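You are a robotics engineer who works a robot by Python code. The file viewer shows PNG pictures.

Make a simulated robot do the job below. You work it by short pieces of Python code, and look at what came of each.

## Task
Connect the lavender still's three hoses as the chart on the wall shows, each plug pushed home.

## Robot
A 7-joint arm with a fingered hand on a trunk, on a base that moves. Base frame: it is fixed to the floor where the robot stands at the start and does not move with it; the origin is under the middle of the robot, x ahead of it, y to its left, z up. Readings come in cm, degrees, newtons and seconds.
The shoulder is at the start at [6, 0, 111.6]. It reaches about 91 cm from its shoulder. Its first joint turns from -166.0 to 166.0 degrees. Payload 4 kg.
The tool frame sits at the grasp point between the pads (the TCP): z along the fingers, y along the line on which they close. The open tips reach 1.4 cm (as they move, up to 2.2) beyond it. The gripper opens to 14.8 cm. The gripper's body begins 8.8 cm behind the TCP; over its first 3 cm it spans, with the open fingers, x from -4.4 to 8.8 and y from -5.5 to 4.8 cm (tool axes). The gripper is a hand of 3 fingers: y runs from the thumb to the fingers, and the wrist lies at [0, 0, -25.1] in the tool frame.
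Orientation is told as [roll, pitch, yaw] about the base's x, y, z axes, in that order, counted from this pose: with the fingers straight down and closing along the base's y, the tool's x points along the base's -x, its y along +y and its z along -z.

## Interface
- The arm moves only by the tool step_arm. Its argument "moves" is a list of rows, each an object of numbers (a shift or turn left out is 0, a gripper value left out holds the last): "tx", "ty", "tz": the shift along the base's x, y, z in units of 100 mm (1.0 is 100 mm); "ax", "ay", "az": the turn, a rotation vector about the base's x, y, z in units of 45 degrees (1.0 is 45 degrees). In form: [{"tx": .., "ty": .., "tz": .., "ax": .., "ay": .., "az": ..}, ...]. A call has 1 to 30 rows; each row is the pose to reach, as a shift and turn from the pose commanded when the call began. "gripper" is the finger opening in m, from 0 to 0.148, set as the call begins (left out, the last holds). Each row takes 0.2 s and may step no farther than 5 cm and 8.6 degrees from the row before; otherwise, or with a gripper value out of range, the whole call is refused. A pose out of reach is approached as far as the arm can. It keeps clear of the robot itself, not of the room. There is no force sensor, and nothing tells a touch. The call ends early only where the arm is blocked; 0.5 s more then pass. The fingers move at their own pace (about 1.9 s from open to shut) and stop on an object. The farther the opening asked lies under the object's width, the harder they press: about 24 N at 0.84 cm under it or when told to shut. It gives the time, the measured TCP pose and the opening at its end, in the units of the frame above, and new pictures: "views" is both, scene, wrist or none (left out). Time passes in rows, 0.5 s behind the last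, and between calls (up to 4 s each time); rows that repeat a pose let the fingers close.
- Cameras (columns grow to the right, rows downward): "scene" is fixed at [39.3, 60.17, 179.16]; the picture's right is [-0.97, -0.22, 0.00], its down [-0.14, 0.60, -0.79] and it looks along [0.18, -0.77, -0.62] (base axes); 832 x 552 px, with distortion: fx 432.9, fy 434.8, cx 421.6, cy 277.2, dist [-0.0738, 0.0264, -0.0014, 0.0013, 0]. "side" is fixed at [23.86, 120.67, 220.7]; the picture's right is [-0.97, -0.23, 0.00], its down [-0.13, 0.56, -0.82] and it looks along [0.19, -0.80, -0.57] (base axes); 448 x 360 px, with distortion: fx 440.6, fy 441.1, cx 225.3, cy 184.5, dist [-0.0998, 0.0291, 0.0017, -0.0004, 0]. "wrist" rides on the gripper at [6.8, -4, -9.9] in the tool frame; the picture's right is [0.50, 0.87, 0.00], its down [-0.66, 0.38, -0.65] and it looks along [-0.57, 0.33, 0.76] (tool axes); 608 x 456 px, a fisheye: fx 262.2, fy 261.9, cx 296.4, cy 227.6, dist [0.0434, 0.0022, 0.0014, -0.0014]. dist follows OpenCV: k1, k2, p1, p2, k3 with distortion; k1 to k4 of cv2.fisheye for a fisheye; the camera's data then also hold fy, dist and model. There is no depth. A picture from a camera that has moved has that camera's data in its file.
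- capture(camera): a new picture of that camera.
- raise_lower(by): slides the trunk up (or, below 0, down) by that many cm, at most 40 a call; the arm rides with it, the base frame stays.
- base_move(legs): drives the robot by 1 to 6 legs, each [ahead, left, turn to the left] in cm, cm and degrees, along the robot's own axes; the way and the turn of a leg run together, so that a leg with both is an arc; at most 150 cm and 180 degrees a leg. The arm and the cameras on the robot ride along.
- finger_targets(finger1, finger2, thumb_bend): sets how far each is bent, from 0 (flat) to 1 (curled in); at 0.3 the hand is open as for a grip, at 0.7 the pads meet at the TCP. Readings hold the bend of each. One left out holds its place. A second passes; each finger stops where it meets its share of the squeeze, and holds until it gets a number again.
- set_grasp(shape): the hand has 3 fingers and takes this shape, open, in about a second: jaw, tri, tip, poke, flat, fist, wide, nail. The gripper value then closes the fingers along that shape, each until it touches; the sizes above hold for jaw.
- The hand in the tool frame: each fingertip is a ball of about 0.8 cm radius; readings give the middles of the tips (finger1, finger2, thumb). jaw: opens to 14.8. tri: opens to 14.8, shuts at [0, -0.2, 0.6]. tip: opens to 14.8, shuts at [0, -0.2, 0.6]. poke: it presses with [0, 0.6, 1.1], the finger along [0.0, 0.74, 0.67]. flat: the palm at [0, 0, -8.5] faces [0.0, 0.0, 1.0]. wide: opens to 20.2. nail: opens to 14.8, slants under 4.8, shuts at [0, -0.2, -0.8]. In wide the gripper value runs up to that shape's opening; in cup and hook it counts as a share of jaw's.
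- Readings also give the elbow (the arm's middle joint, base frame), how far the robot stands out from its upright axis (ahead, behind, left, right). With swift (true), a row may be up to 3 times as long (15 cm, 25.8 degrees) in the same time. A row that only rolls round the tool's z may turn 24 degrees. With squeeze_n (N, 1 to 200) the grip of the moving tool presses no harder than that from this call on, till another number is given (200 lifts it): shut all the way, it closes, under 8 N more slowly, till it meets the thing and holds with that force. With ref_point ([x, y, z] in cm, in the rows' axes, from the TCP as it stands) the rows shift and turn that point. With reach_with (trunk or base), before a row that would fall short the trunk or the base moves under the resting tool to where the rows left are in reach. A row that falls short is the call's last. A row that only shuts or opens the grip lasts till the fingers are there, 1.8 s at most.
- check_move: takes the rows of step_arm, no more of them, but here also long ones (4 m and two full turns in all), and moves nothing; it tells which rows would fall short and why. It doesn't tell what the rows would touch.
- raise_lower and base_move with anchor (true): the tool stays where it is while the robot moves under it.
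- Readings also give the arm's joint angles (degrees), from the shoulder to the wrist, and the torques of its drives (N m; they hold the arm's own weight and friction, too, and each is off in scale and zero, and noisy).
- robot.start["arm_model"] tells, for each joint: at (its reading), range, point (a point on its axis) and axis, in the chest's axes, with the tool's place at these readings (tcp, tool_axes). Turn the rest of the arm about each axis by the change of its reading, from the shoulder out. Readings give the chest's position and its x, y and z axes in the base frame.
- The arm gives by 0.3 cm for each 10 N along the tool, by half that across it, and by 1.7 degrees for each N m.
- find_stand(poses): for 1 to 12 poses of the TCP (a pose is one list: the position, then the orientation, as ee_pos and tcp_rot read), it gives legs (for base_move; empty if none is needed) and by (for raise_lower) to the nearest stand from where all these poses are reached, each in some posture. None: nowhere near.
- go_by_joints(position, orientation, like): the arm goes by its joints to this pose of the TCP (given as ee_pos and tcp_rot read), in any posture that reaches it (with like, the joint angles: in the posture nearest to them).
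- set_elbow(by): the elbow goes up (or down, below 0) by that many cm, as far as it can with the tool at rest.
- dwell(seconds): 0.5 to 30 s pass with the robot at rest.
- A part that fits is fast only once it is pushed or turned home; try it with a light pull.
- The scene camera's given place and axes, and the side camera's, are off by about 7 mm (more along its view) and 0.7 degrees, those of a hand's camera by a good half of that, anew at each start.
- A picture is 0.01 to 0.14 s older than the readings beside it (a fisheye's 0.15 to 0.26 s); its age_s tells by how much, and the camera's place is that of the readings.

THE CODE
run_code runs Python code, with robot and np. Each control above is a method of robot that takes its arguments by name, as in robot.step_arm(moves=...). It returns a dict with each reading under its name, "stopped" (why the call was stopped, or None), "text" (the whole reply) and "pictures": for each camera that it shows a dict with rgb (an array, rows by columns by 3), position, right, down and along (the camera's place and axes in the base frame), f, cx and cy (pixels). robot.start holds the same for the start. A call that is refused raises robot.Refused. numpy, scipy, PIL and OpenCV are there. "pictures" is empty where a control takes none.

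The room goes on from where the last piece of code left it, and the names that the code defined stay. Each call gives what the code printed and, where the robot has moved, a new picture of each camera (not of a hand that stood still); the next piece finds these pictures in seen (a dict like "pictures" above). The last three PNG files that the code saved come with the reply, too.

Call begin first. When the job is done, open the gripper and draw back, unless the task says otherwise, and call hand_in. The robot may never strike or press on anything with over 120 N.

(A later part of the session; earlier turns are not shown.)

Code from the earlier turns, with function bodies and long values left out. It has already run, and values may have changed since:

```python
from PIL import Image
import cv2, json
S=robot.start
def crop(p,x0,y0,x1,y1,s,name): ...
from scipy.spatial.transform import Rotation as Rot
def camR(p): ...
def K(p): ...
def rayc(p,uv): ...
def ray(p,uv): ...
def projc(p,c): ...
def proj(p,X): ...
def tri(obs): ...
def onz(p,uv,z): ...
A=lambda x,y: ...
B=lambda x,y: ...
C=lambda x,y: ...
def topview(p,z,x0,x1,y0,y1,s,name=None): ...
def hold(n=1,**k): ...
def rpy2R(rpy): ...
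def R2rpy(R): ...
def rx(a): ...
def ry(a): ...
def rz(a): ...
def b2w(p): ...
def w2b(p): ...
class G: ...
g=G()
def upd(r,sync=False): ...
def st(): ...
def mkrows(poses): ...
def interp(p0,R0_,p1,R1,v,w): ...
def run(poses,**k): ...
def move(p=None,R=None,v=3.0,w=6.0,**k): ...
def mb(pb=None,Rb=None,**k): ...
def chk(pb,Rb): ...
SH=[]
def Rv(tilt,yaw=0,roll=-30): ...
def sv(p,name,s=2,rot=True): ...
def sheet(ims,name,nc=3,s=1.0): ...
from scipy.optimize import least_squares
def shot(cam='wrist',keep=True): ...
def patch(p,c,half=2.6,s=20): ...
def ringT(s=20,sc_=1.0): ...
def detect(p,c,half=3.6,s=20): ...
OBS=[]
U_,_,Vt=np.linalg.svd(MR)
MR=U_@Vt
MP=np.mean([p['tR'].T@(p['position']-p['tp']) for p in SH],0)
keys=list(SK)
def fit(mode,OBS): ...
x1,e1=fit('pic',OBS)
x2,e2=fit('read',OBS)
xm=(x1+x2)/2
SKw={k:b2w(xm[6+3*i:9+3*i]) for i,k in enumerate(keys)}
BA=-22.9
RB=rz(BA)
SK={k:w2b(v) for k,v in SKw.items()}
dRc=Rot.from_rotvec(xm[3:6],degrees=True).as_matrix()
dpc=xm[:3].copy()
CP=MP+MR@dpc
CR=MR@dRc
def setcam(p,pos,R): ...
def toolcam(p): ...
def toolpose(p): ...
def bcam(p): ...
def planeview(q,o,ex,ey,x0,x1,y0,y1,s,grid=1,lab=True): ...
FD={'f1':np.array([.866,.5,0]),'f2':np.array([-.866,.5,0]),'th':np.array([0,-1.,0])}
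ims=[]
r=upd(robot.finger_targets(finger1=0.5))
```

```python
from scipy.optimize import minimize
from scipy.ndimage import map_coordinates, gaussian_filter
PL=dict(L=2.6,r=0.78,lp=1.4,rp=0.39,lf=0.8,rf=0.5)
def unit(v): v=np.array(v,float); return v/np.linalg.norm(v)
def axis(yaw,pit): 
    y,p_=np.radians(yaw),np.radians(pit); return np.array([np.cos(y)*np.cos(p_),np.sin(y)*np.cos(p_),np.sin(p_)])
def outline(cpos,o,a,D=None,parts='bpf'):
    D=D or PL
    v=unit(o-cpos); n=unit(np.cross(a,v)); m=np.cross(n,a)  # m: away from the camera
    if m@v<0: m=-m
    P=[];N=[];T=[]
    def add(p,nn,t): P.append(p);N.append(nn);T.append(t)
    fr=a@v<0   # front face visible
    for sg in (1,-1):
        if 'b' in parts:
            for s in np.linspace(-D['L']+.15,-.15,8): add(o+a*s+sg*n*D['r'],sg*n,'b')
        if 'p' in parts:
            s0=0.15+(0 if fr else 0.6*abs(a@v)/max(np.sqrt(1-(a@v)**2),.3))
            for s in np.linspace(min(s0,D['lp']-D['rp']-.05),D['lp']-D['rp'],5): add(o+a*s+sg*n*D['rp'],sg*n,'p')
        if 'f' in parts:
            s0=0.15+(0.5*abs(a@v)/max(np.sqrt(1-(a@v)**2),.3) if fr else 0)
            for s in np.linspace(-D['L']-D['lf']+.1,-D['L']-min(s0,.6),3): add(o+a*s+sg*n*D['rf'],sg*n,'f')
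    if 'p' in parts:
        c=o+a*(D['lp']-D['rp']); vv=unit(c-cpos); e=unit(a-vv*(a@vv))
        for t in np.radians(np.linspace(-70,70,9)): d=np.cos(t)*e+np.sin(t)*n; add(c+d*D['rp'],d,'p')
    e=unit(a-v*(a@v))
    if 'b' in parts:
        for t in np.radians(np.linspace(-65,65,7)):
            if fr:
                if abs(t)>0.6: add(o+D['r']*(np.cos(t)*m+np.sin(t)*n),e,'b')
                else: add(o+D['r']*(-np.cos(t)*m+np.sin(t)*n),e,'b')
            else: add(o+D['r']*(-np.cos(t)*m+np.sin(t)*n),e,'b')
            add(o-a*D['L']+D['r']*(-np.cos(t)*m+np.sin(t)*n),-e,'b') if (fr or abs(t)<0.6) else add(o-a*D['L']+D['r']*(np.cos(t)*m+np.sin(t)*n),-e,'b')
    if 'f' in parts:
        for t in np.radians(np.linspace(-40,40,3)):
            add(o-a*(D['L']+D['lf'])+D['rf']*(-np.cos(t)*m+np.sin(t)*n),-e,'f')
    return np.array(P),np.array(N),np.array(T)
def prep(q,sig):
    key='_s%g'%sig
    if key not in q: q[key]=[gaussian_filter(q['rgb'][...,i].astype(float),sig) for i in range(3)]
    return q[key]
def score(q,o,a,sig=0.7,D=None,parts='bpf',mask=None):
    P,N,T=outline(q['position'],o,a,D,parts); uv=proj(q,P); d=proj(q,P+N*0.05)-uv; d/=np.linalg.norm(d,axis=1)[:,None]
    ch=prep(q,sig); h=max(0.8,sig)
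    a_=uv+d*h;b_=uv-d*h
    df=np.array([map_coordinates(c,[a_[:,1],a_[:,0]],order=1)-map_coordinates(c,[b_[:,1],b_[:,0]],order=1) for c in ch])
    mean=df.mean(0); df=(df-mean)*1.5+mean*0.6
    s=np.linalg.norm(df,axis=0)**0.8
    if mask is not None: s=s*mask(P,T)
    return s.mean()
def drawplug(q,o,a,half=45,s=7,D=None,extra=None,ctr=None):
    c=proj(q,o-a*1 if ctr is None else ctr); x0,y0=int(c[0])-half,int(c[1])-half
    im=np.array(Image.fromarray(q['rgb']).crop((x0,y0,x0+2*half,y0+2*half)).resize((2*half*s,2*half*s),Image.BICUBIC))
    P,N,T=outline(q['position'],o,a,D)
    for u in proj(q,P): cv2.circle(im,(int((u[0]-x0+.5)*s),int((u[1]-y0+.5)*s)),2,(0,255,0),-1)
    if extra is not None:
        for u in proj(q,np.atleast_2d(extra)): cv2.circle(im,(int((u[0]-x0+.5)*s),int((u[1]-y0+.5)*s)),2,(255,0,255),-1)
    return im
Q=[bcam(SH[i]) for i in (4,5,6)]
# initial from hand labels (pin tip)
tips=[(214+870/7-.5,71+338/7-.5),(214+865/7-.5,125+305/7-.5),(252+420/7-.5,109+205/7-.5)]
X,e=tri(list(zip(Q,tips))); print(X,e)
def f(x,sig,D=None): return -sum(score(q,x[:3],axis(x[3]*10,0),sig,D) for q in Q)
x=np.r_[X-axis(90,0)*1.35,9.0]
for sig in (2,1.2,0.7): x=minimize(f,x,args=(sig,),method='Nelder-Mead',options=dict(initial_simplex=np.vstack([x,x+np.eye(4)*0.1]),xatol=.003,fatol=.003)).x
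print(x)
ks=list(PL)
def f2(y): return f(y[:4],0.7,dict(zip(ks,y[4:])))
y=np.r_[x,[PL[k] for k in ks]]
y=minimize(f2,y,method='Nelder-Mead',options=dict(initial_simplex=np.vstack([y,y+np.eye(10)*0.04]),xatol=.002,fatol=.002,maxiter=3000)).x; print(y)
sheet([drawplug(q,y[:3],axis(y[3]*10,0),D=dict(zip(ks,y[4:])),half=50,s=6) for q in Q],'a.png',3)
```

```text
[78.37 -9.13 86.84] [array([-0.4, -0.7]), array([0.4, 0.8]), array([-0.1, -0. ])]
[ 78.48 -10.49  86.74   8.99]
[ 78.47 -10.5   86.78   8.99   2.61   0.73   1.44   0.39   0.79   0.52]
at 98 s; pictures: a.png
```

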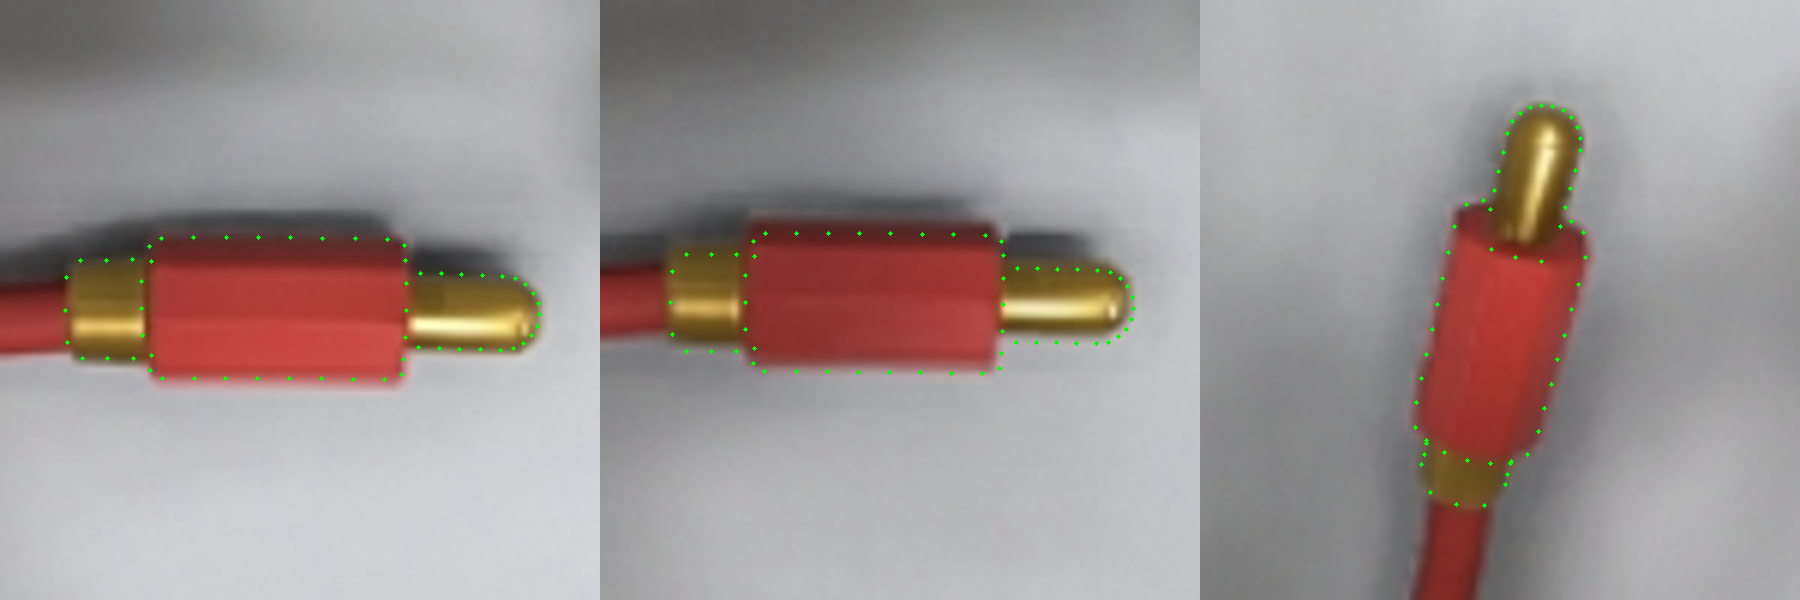

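```python
PL=dict(L=2.6,r=0.76,lp=1.42,rp=0.39,lf=0.8,rf=0.51); ZP=86.78
E1=FD['f1']; EL=np.array([.5,-.866,0]); EZ=np.array([0,0,1.])
TH=60
PC=-0.84*E1+0.55*EZ
def Rg(yaw,th=None): return Rv(TH if th is None else th,yaw,-150)
def gpose(o,yaw,back=1.95,dz=0,th=None):
    R=Rg(yaw,th); c=np.array(o,float)-axis(yaw,0)*back+np.array([0,0,dz]); return c-R@PC,R
# arm model
AM=S['arm_model']
def fk(q):
    R=np.eye(3);t=np.zeros(3);ax=[];pt=[]
    for i in range(7):
        a=unit(AM['axis'][i]);p=np.array(AM['point'][i]); ax.append(R@a); pt.append(R@p+t)
        Ri=Rot.from_rotvec(a*np.radians(q[i]-AM['at'][i])).as_matrix()
        t=t+R@(p-Ri@p); R=R@Ri
    return R@np.array(AM['tcp'])+t,R@np.array(AM['tool_axes']).T,np.array(ax),np.array(pt)
def chestR(): return np.array(g.r['chest axes'])
def jac():
    p,R,ax,pt=fk(g.r['joint angles']); Rc=RB.T@chestR()
    return np.array([Rc@np.cross(a,p-c)/100 for a,c in zip(ax,pt)])
def force(t0):
    # force that the tool exerts, bench axes
    return np.linalg.lstsq(jac(),np.array(g.r['joint torques'])-t0,rcond=None)[0]
p_,R_,_,_=fk(g.r['joint angles']); print(chestR()@p_+g.r['chest position'],g.p)
def tipsb(): return np.array([w2b(g.p+g.R@np.array(t)) for t in g.r['fingertips']])
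upd(robot.set_grasp(shape='jaw')); upd(hold(2,gripper=0.035))
o=np.array([78.47,-10.5,ZP]); P,R=gpose(o,90,dz=7)
chk(P,R); mb(P+[-3,0,6],R); st(); print(w2b(g.r['elbow']))
```

```text
[ 56.59  -0.26 108.08] [ 57.47 -43.59 108.2 ]
every row is in reach
fingertips at the last pose, as now bent (base frame): [[68.0, -40.3, 96.6], [69.4, -42.9, 93.4], [65.2, -41.2, 93.4]]
t 104.8 bench [ 75.44 -12.51 100.76] rpy [40.6, 48.5, -63.9] q [47.4, 69.4, 62.9, 74.3, 2.9, 66.7, -38.3] w 3.47 stop None
[ 44.93 -40.05 121.64]
at 105 s; pictures: scene, wrist, side
```

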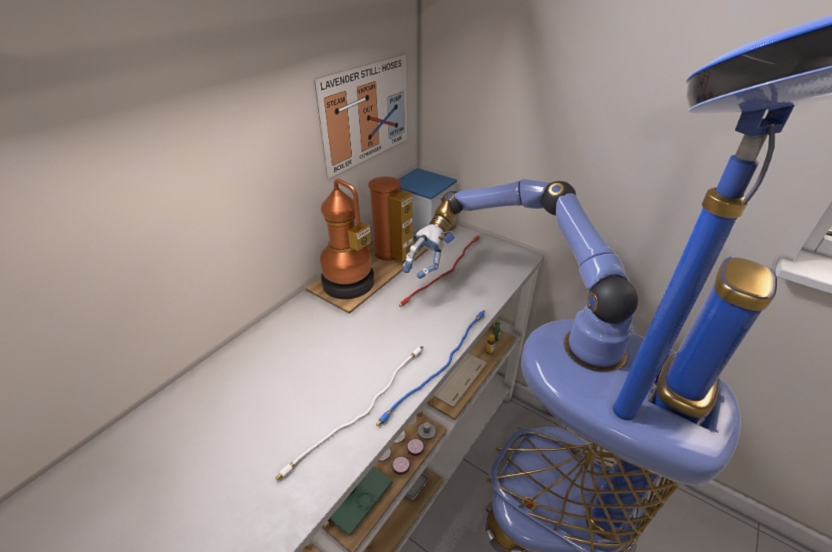

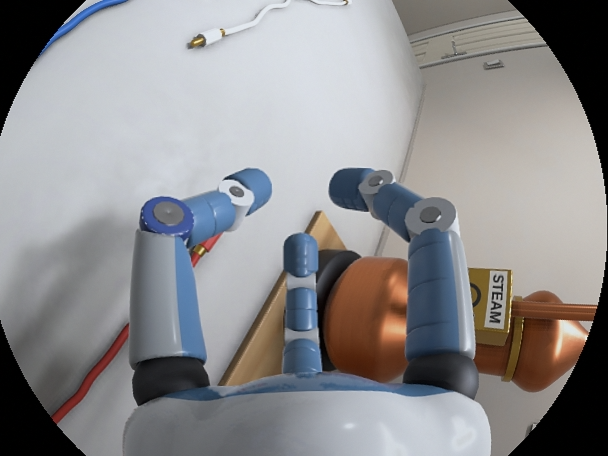

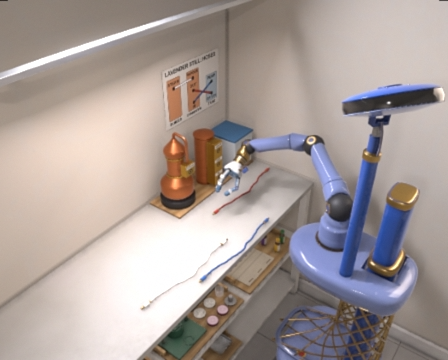

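```python
def chestR(): return np.array(g.r['chest axes']).T
p_,R_,_,_=fk(g.r['joint angles']); print(chestR()@p_+g.r['chest position'],g.p)
def ft(f1=None,f2=None,th=None):
    k={a:b for a,b in dict(finger1=f1,finger2=f2,thumb_bend=th).items() if b is not None}
    r=upd(robot.finger_targets(**k)); return r
def fs():
    T=np.array(g.r['fingertips']); print('bend',g.r['bend'],'e1',T@E1,'el',T@EL,'z',T[:,2],'tipz',tipsb()[:,2])
ft(0.64,0.62,0.615); fs()
P,R=gpose(o,90,dz=2.2); mb(P+[0,0,3],R); mb(P,R,v=1.5); upd(hold(2)); st(); fs()
p=shot(); q=bcam(p)
Image.fromarray(drawplug(q,o,axis(90,0),half=70,s=6)).save('a.png')
```

```text
[ 64.59 -40.85 100.73] [ 64.63 -40.88 100.76]
bend [0.64, 0.62, 0.61] e1 [ 1.85 -1.11 -1.24] el [-0.03 -1.99  2.17] z [0.59 0.6  0.57] tipz [102.05  99.48  99.39]
t 108.0 bench [ 78.47 -12.62  90.28] rpy [40.6, 48.5, -64.0] q [40.6, 82.7, 58.9, 61.7, -1.8, 67.1, -44.0] w 2.3 stop None
bend [0.64, 0.62, 0.61] e1 [ 1.85 -1.11 -1.24] el [-0.03 -1.99  2.17] z [0.59 0.6  0.57] tipz [91.58 89.01 88.92]
at 108 s; pictures: scene, wrist, side, a.png
```

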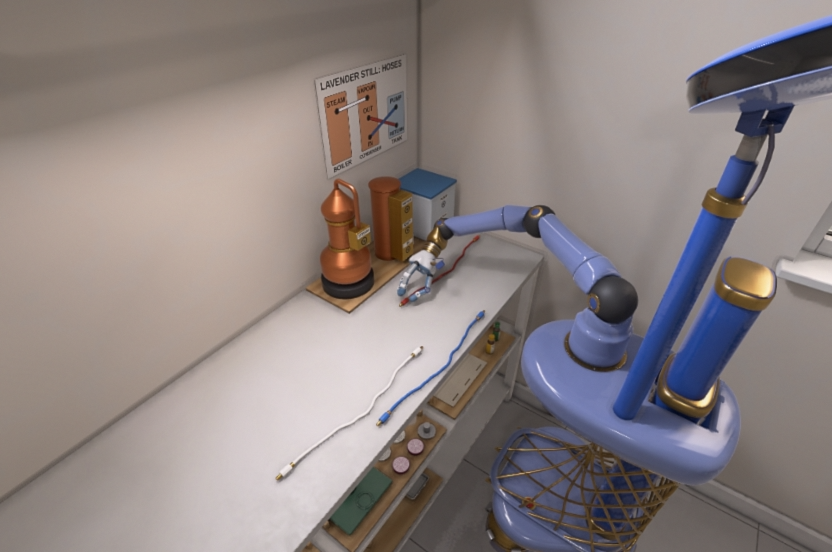

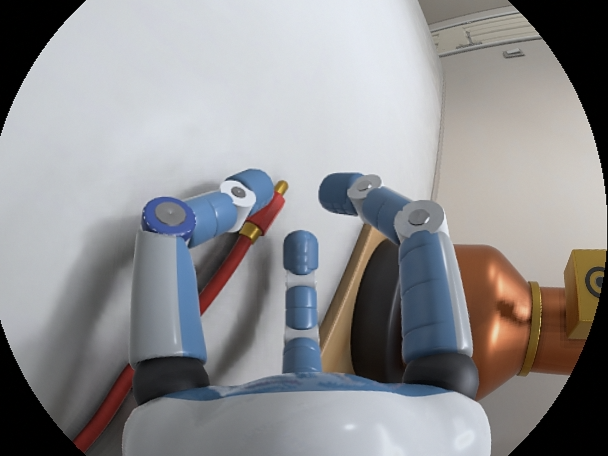

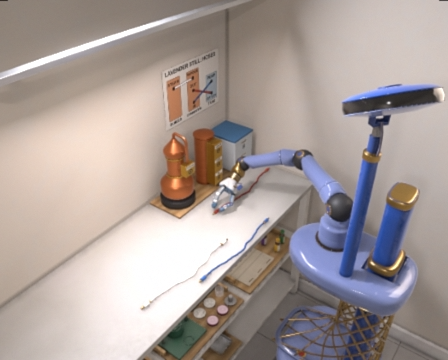

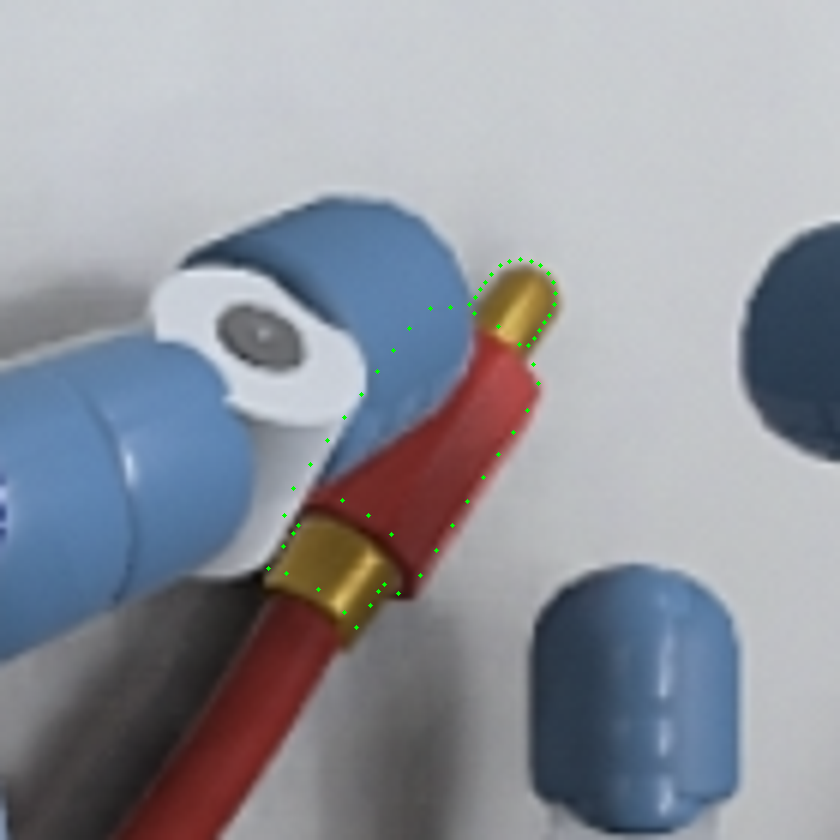

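```python
def tq(): return np.array(g.r['joint torques'])
def cb(): return w2b(g.cp)
ft(None,0.63,0.63); fs()
mb(cb()+[0,0,-1.2],v=0.6); t0=tq()
for i in range(9):
    mb(cb()+[0,0,-0.15]); F=force(t0)
    print(cb(),w2b(g.p),tipsb()[1:,2],F,tq()-t0)
    if F[2]<-4: break
fs()
p=shot(); q=bcam(p)
Image.fromarray(drawplug(q,o,axis(90,0),half=70,s=6)).save('a.png')
```

```text
bend [0.64, 0.63, 0.63] e1 [ 1.85 -0.96 -1.01] el [-0.03 -1.76  1.77] z [0.59 0.63 0.59] tipz [91.58 89.13 89.11]
[ 78.47 -12.51  88.63] [ 78.44 -12.61  88.66] [87.51 87.49] [-0.11 -0.    0.22] [ 0.09 -0.01  0.16  0.12  0.03 -0.06  0.  ]
[ 78.47 -12.51  88.48] [ 78.4  -12.53  88.37] [87.22 87.2 ] [-0.15 -0.09  0.15] [ 0.1  -0.1   0.01  0.16  0.02 -0.11  0.  ]
[ 78.47 -12.51  88.33] [ 78.44 -12.4   88.28] [87.13 87.11] [-0.73 -0.57  1.04] [ 0.28 -0.56  0.08  0.17  0.07  0.03  0.  ]
[ 78.47 -12.51  88.18] [ 78.41 -12.56  88.17] [87.02 87.  ] [ 0.    0.04 -0.  ] [ 0.05  0.04  0.05  0.09  0.03 -0.08 -0.02]
[ 78.47 -12.51  88.03] [ 78.28 -12.54  88.07] [86.92 86.9 ] [ 0.62  0.41 -1.79] [-0.31  0.55 -0.7   0.   -0.24 -0.19  0.02]
[ 78.47 -12.51  87.88] [ 78.25 -12.52  88.05] [86.9  86.93] [-1.11  0.45 -2.56] [-0.3   1.05 -1.23  0.97 -0.61 -0.17  0.02]
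[ 78.47 -12.51  87.73] [ 78.4  -12.52  88.03] [86.83 86.82] [-0.6  -1.07 -5.49] [ 0.59  1.8  -2.81  0.6  -1.31 -0.61 -0.01]
bend [0.64, 0.63, 0.63] e1 [ 1.85 -1.11 -1.04] el [-0.03 -1.82  1.84] z [0.59 0.48 0.62] tipz [89.33 86.83 86.82]
at 114 s; pictures: scene, wrist, side, a.png
```

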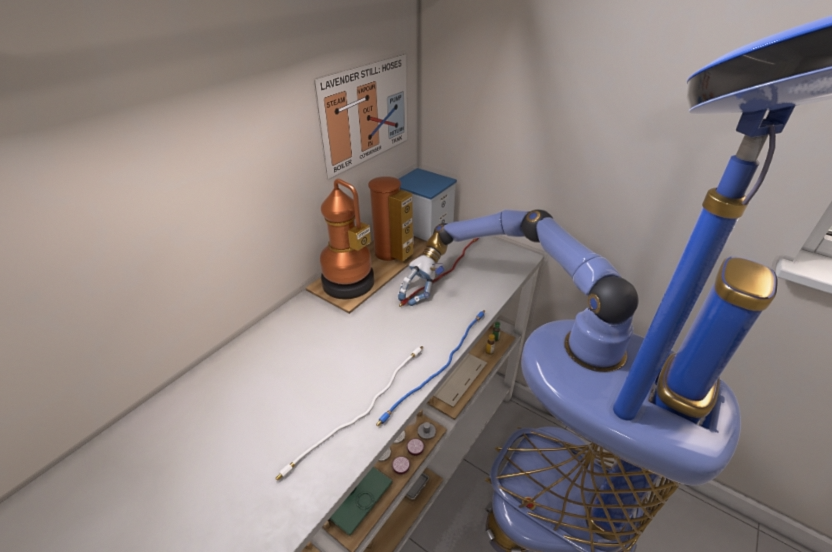

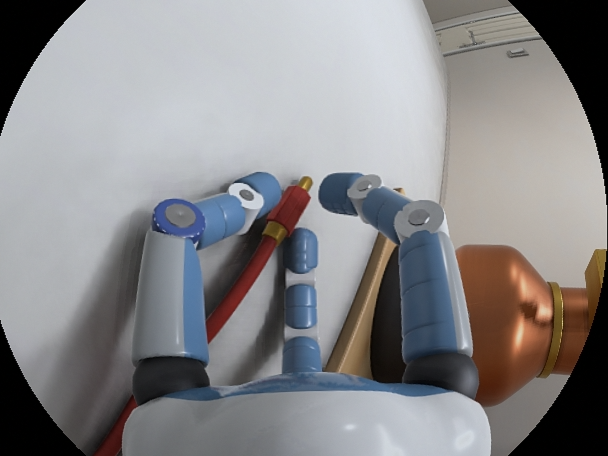

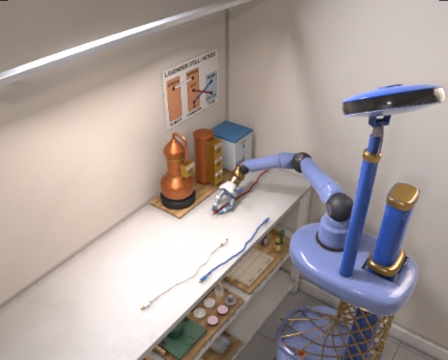

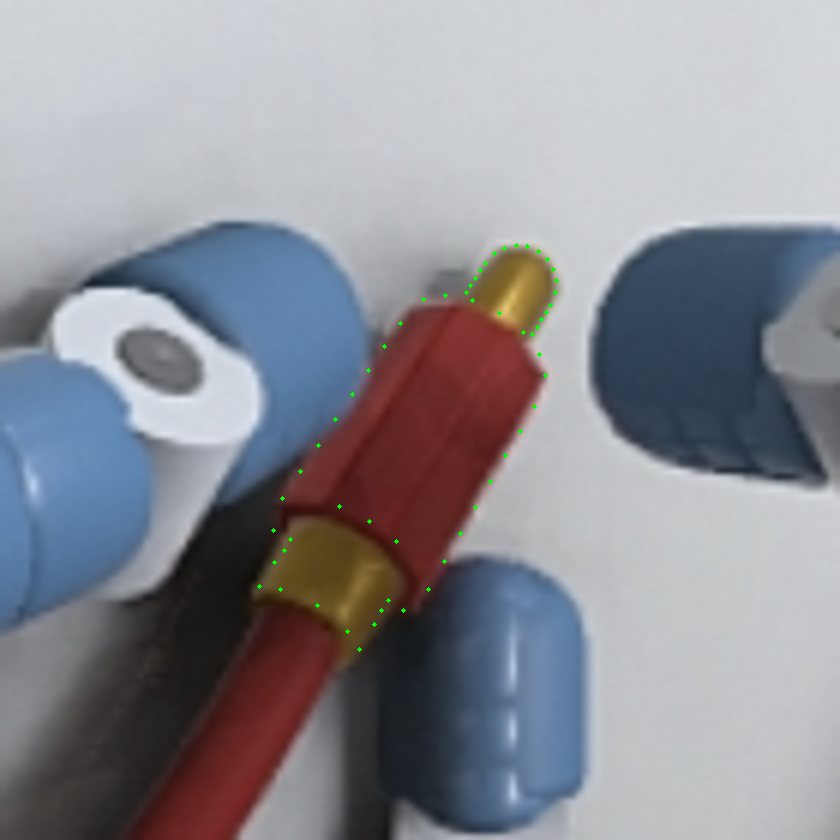

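```python
mb(cb()+[0,0,0.1]); r=ft(None,0.72,0.72); fs(); print(force(t0)); upd(hold(3)); fs(); print(force(t0)); print(r['text'][:300])
p=shot(); q=bcam(p)
Image.fromarray(drawplug(q,o,axis(90,0),half=70,s=6)).save('a.png')
```

```text
bend [0.64, 0.64, 0.7] e1 [ 1.85 -0.81 -0.59] el [-0.03 -1.61  1.14] z [0.59 0.81 0.82] tipz [89.14 86.73 86.92]
[-0.47  0.15 -0.12]
bend [0.64, 0.64, 0.7] e1 [ 1.85 -0.7  -0.59] el [-0.03 -1.56  1.14] z [0.59 0.83 0.82] tipz [89.14 86.82 86.92]
[-0.44 -0.15 -0.65]
time: 115.8
ee_pos: [67.46, -42.07, 87.84]
tcp_rot: [40.6, 48.5, -64.0]
gripper_width: 1.21
shape: fingers
bend: [0.64, 0.64, 0.7]
fingertips: [[1.59, 0.95, 0.59], [-1.51, 0.99, 0.81], [0.06, -1.28, 0.82]]
joint angles: [39.7, 85.0, 58.1, 59.8, -2.2, 66.8, -45.6]
joint torques: [-0.31, -17.18, 6.12,
at 117 s; pictures: scene, wrist, side, a.png
```

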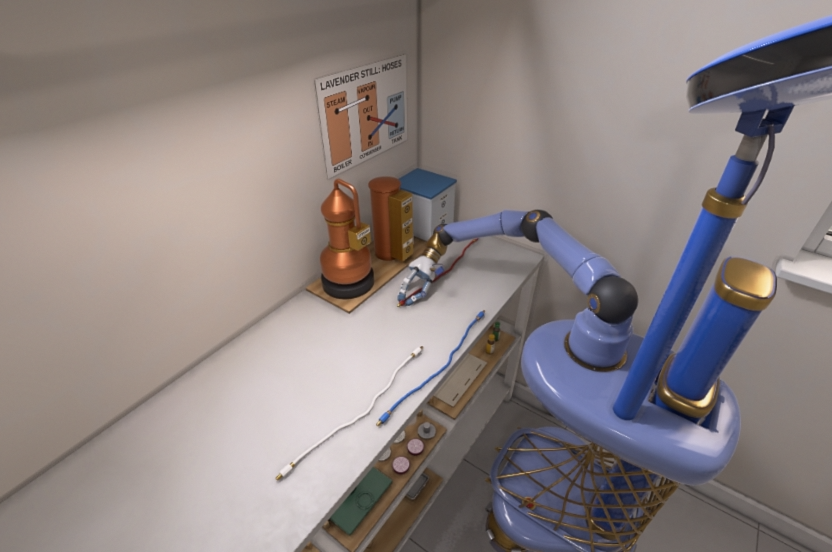

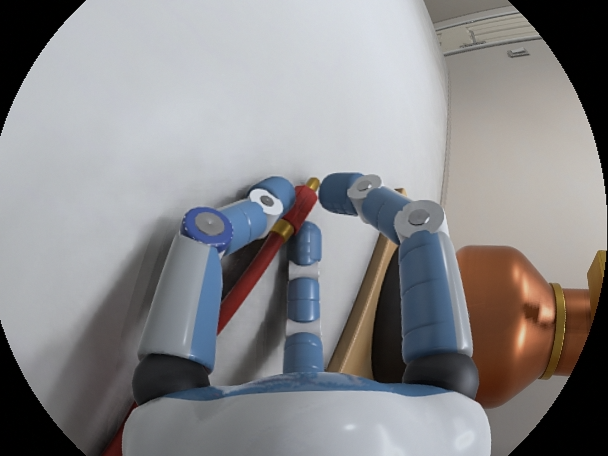

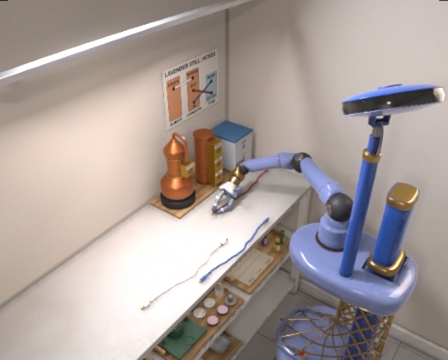

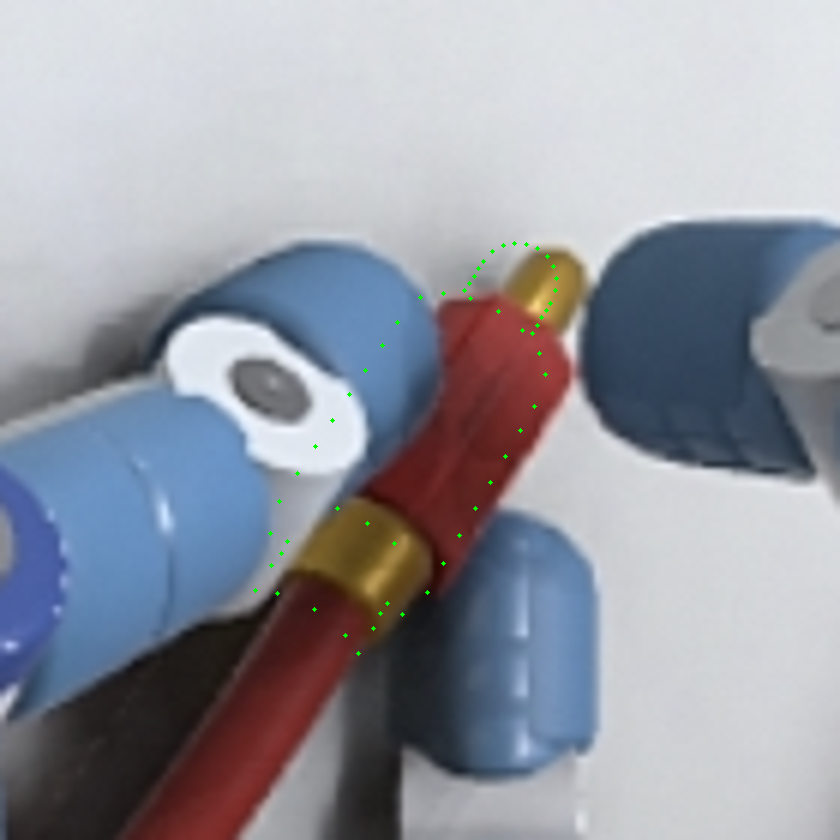

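```python
p0=p
mb(cb()+[0,0,1],v=0.5); mb(cb()+[0,0,3],v=1); upd(hold(2)); fs(); st()
p=shot()
def tview(p,half=60,s=6):
    return np.array(Image.fromarray(p['rgb']).crop((295-half,210-half,295+half,210+half)).resize((2*half*s,2*half*s),Image.BICUBIC))
sheet([tview(p0),tview(p)],'a.png',2)
```

```text
bend [0.64, 0.64, 0.7] e1 [ 1.85 -0.84 -0.59] el [-0.03 -1.67  1.14] z [0.59 0.74 0.82] tipz [93.21 90.8  90.98]
t 119.0 bench [ 78.37 -12.34  91.9 ] rpy [40.7, 48.6, -64.0] q [40.8, 80.5, 59.1, 62.7, -0.7, 67.3, -43.0] w 1.21 stop None
at 119 s; pictures: scene, wrist, side, a.png
```

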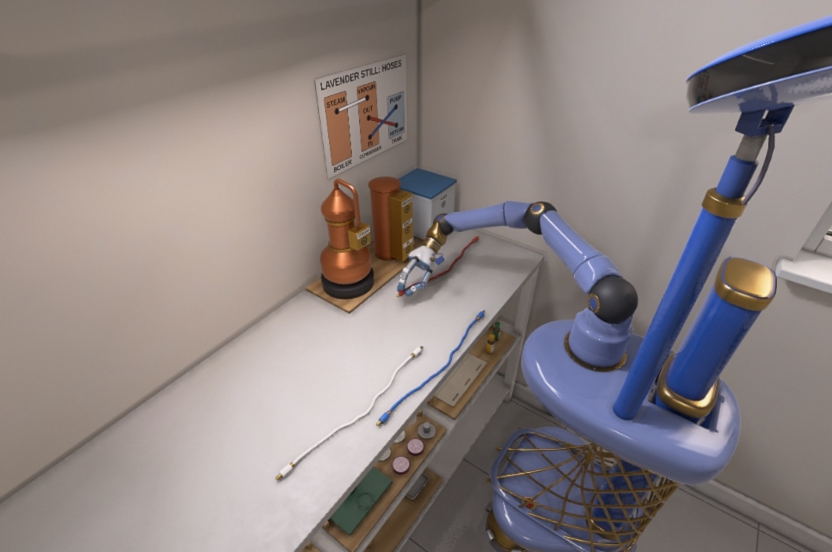

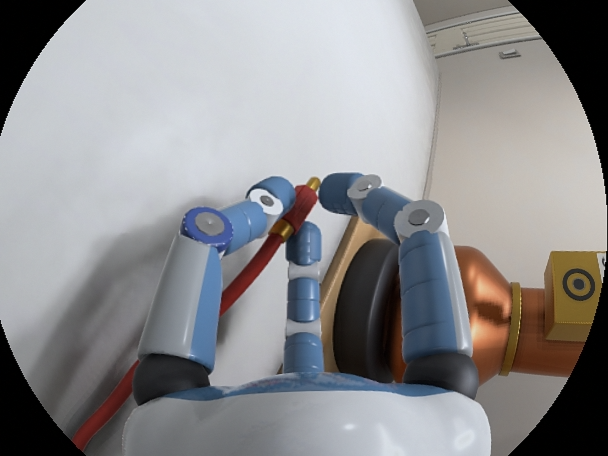

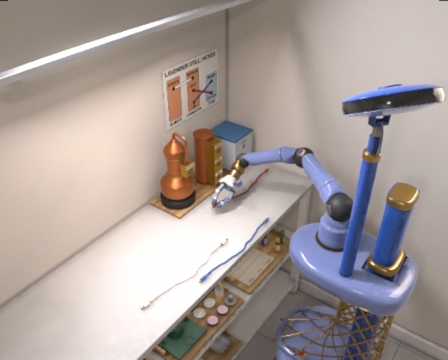

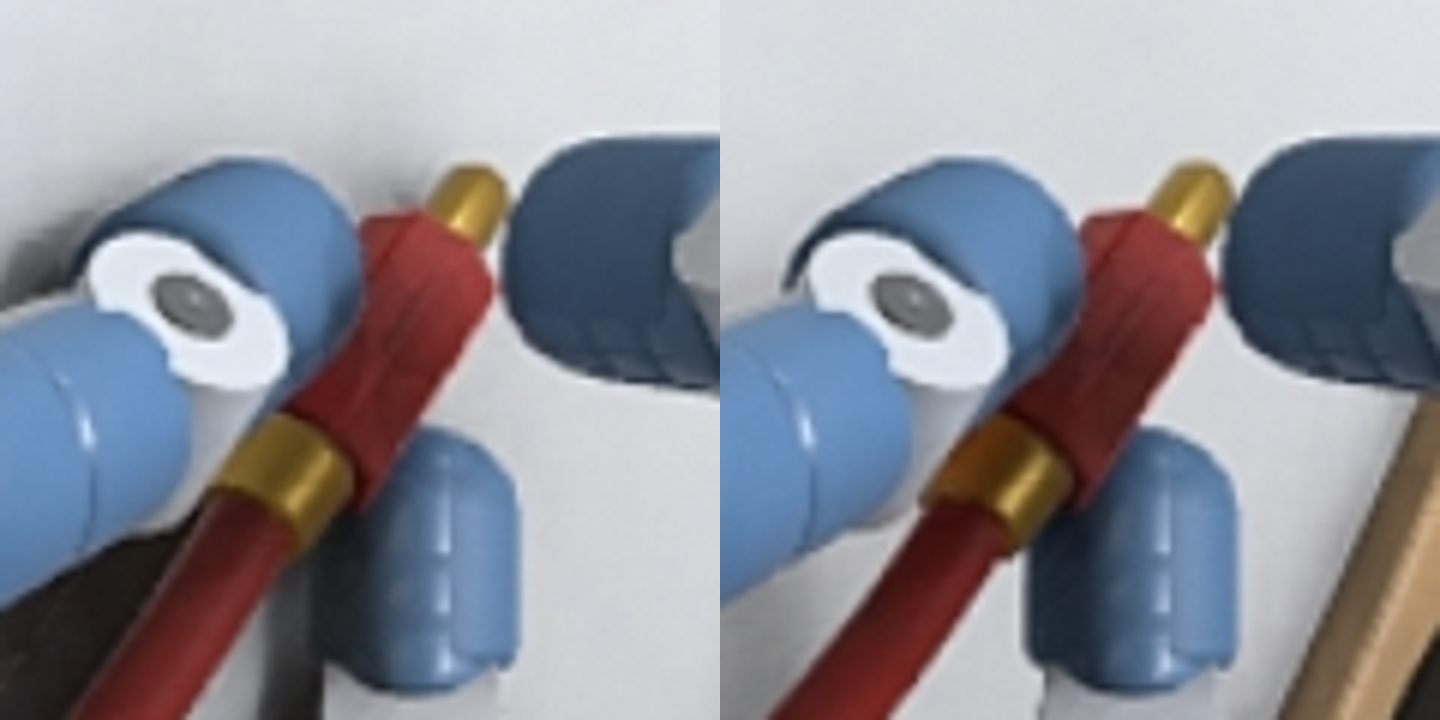

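```python
mb(cb()+[-7,8,0],v=1.5); upd(hold(2)); st()
def inhand(p,x0=None,verbose=True,latw=1.0):
    q=toolcam(p); T=np.array(p['tips']); mid=(T[1]+T[2])/2
    th=np.radians(TH); A0=np.cos(th)*E1+np.sin(th)*EZ; UP=np.sin(th)*E1-np.cos(th)*EZ
    Bm=np.stack([A0,EL,UP],1)
    def un(x): return mid+Bm@x[:3], Bm@axis(x[3]*10,x[4]*10)
    def f(x,sig):
        o,a=un(x); s=(mid-o)@a; c=o+a*s-mid
        return -score(q,o,a,sig)+latw*20*(c@EL)**2+0.5*(x[3]**2)
    best=None
    for xs in ([x0] if x0 is not None else [[f_,0,u_,0,0] for f_ in (1.5,1.9) for u_ in (-.2,.1)]):
        x=np.array(xs,float)
        for sig in (1.5,0.7):
            s=minimize(f,x,args=(sig,),method='Nelder-Mead',options=dict(initial_simplex=np.vstack([x,x+np.diag([.1,.1,.1,.3,.3])]),xatol=.005,fatol=.005)); x=s.x
        if best is None or s.fun<best[0]: best=(s.fun,x)
    x=best[1]; o,a=un(x)
    if verbose: print('inhand fwd,left,up',x[:3],'yaw,pitch',x[3:]*10,'score',-best[0],'top finger rel shoulder',Bm.T@(T[0]-o))
    return o,a,x,q
ims=[]
for b in [None,0.675,0.69]:
    if b: ft(b); fs()
    p=shot(); ot,at,x,q=inhand(p); ims.append(drawplug(q,ot,at,half=50,s=6))
sheet(ims,'a.png',3)
```

```text
t 121.5 bench [71.53 -4.58 92.02] rpy [40.6, 48.4, -64.0] q [46.3, 75.5, 61.9, 89.8, -0.9, 47.3, -40.3] w 1.21 stop None
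inhand fwd,left,up [ 1.92 -0.1  -0.02] yaw,pitch [-0.71  5.48] score 21.64727431286383 top finger rel shoulder [-0.8   0.33  2.33]
bend [0.67, 0.63, 0.7] e1 [ 1.22 -0.81 -0.52] el [-0.05 -1.8   0.83] z [0.59 0.84 1.1 ] tipz [92.77 90.9  91.02]
inhand fwd,left,up [ 1.95 -0.22  0.02] yaw,pitch [-4.93  7.94] score 13.286595100378618 top finger rel shoulder [-1.33  0.65  1.79]
bend [0.69, 0.63, 0.7] e1 [ 0.93 -0.81 -0.52] el [-0.05 -1.8   0.83] z [0.62 0.84 1.1 ] tipz [92.51 90.9  91.02]
inhand fwd,left,up [ 1.84 -0.19 -0.09] yaw,pitch [-5.48  3.57] score 12.541596948295641 top finger rel shoulder [-1.35  0.62  1.64]
at 123 s; pictures: scene, wrist, side, a.png
```

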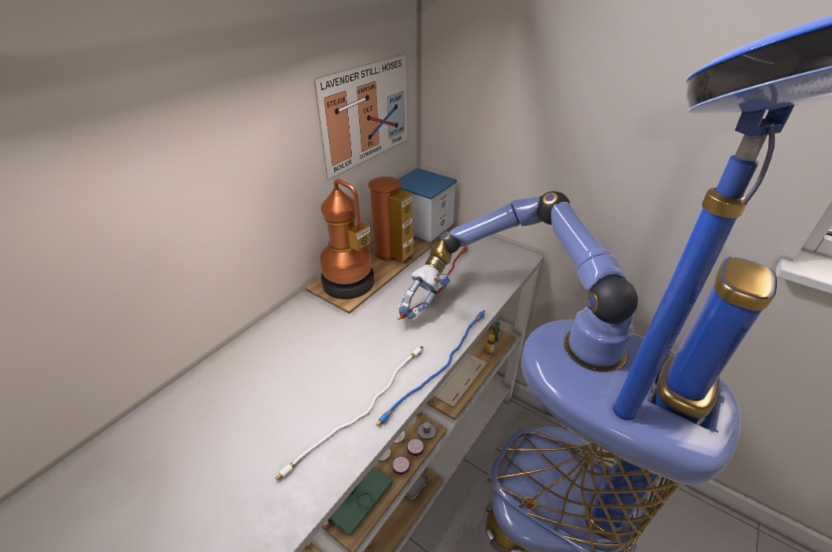

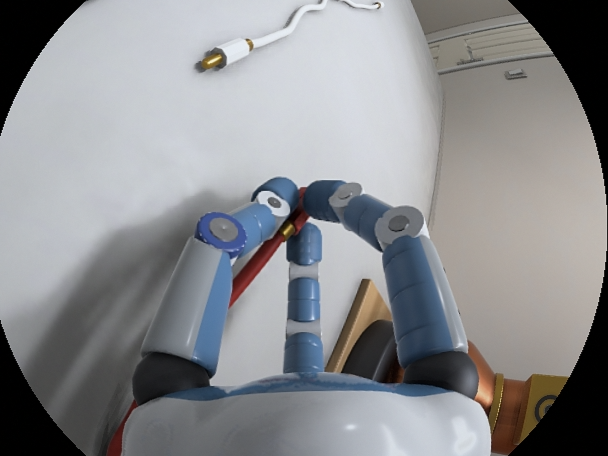

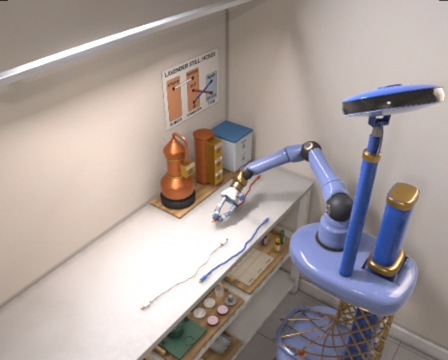

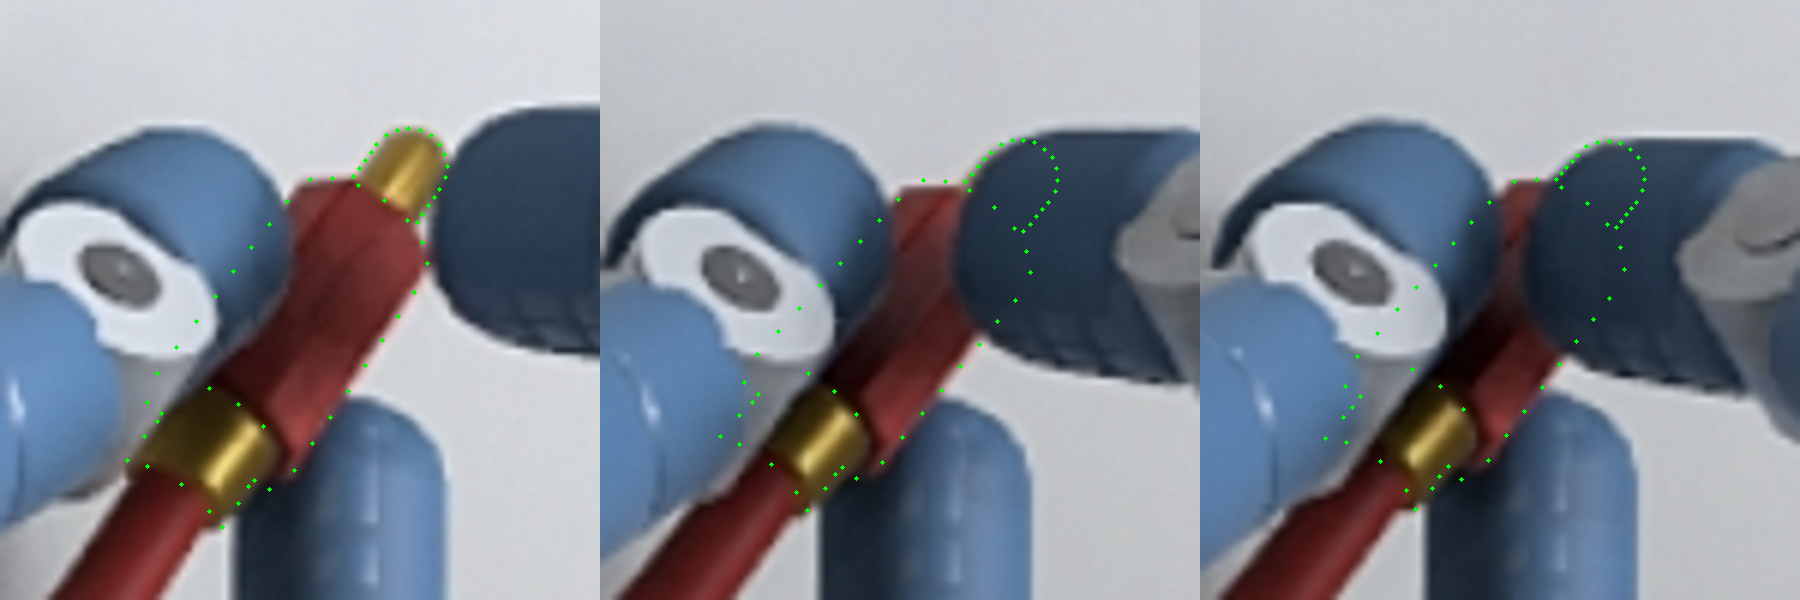

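```python
ft(0.64); fs(); p=shot(); ot,at,x,q=inhand(p); ims=[drawplug(q,ot,at,half=50,s=6)]
ft(0.64); fs(); p=shot(); ot,at,x,q=inhand(p); ims+=[drawplug(q,ot,at,half=50,s=6)]
c=cb(); mb([c[0],c[1],88.0],v=1); p=shot(); q=bcam(p)
t,R=toolpose(p); print('pred',w2b(t+R@ot),RB.T@R@at)
ft(None,0.61,0.61); ft(None,0.61,0.61); fs(); p=shot(); ims+=[tview(p,50)]
mb(cb()+[0,0,4],v=1.5); mb(cb()+[-3,0,10]); st()
sheet(ims,'a.png',3)
```

```text
bend [0.64, 0.63, 0.7] e1 [ 1.86 -0.81 -0.52] el [ 0.04 -1.8   0.83] z [0.62 0.84 1.1 ] tipz [93.32 90.9  91.02]
inhand fwd,left,up [ 1.89 -0.29 -0.23] yaw,pitch [-8.41 -1.54] score 15.60106008682963 top finger rel shoulder [-0.93  0.8   2.59]
bend [0.64, 0.63, 0.7] e1 [ 1.86 -0.81 -0.52] el [ 0.04 -1.8   0.83] z [0.62 0.84 1.1 ] tipz [93.32 90.9  91.02]
inhand fwd,left,up [ 1.88 -0.23 -0.09] yaw,pitch [-5.47  4.44] score 16.986991286015176 top finger rel shoulder [-0.92  0.74  2.45]
pred [72.04 -2.   86.85] [0.09 0.99 0.07]
bend [0.64, 0.61, 0.62] e1 [ 1.86 -1.32 -1.29] el [ 0.04 -2.17  2.29] z [0.62 0.65 0.74] tipz [89.75 86.96 86.97]
t 131.3 bench [ 68.3   -4.14 101.75] rpy [40.6, 48.5, -64.3] q [52.8, 63.0, 68.8, 99.5, 4.8, 48.1, -35.0] w 2.29 stop None
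at 131 s; pictures: scene, wrist, side, a.png
```

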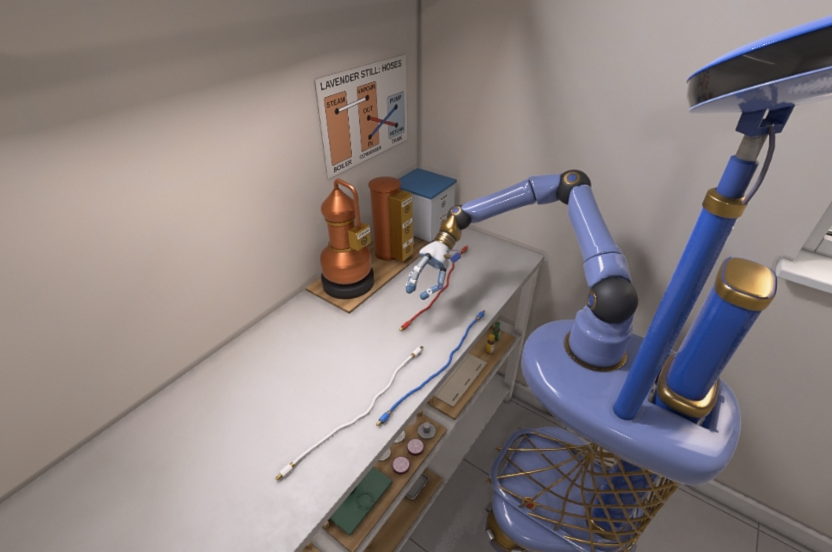

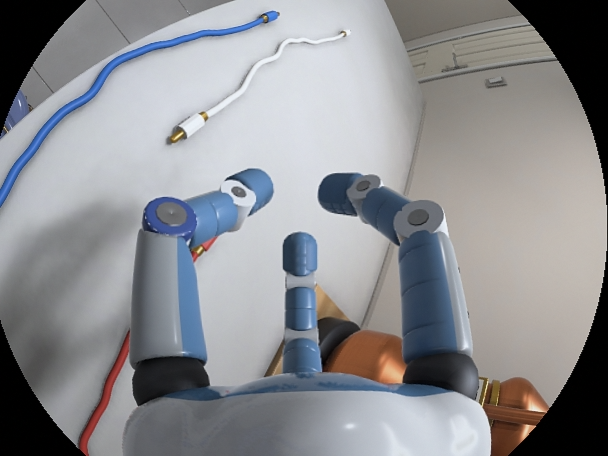

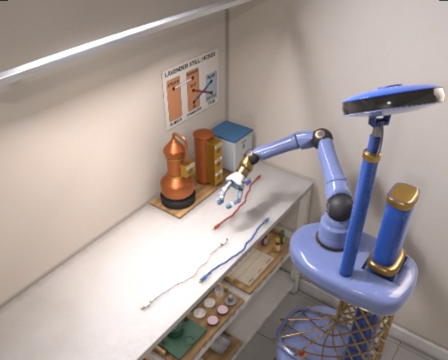

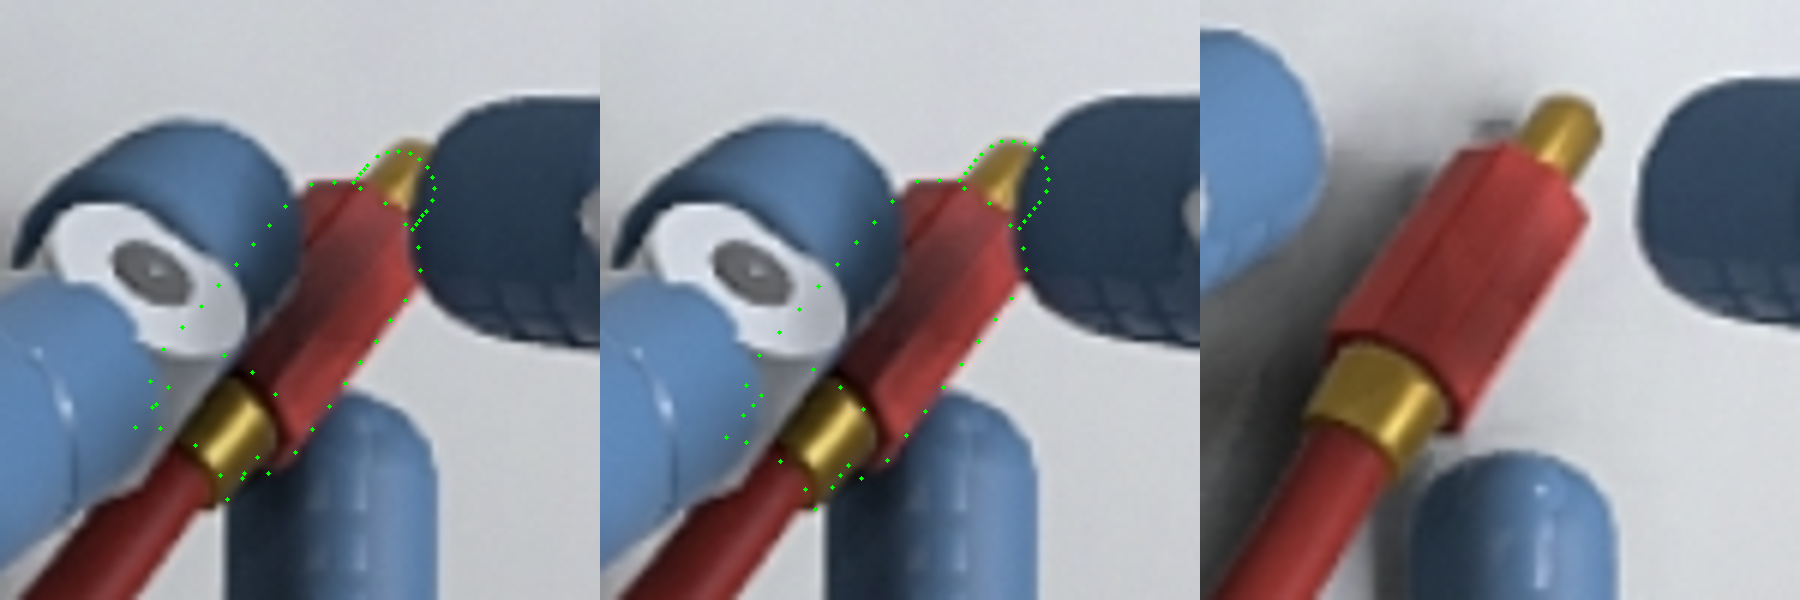

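```python
print(w2b(onz(seen['scene'],(463,249),86.8)))
mb([68,-18,106],Rg(30,45)); st(); print(w2b(g.r['elbow']))
r=upd(robot.set_elbow(by=10)); st(); print(w2b(g.r['elbow']))
mb([72,-35,104],Rg(-30,40)); st(); print(w2b(g.r['elbow']))
mb([72,-46,97],Rg(-80,45)); st(); print(w2b(g.r['elbow']))
upd(hold(2)); p=shot()
```

```text
[ 79.34 -47.85  86.8 ]
t 133.9 bench [ 67.76 -17.99 105.87] rpy [26.4, 37.8, -134.0] q [82.0, 24.0, 78.3, 129.2, 26.9, 11.2, -7.3] w 2.29 stop None
[ 26.24 -32.34 142.01]
t 135.7 bench [ 67.77 -17.99 105.92] rpy [26.6, 37.9, -133.8] q [35.9, 7.6, 23.2, 129.1, 73.3, 27.7, -46.6] w 2.29 stop None
[ 27.87 -22.09 144.51]
t 138.4 bench [ 71.86 -34.88 104.2 ] rpy [22.6, 33.6, 164.1] q [-33.7, 23.2, -54.1, 118.8, 42.0, 10.5, 39.2] w 2.29 stop None
[ 35.09 -12.83 141.53]
t 140.7 bench [ 72.04 -45.94  96.87] rpy [26.6, 37.8, 116.0] q [-34.8, 72.4, -78.2, 96.5, 47.1, 37.0, 97.5] w 2.29 stop None
[ 49.4   -3.11 121.29]
at 141 s; pictures: scene, wrist, side
```

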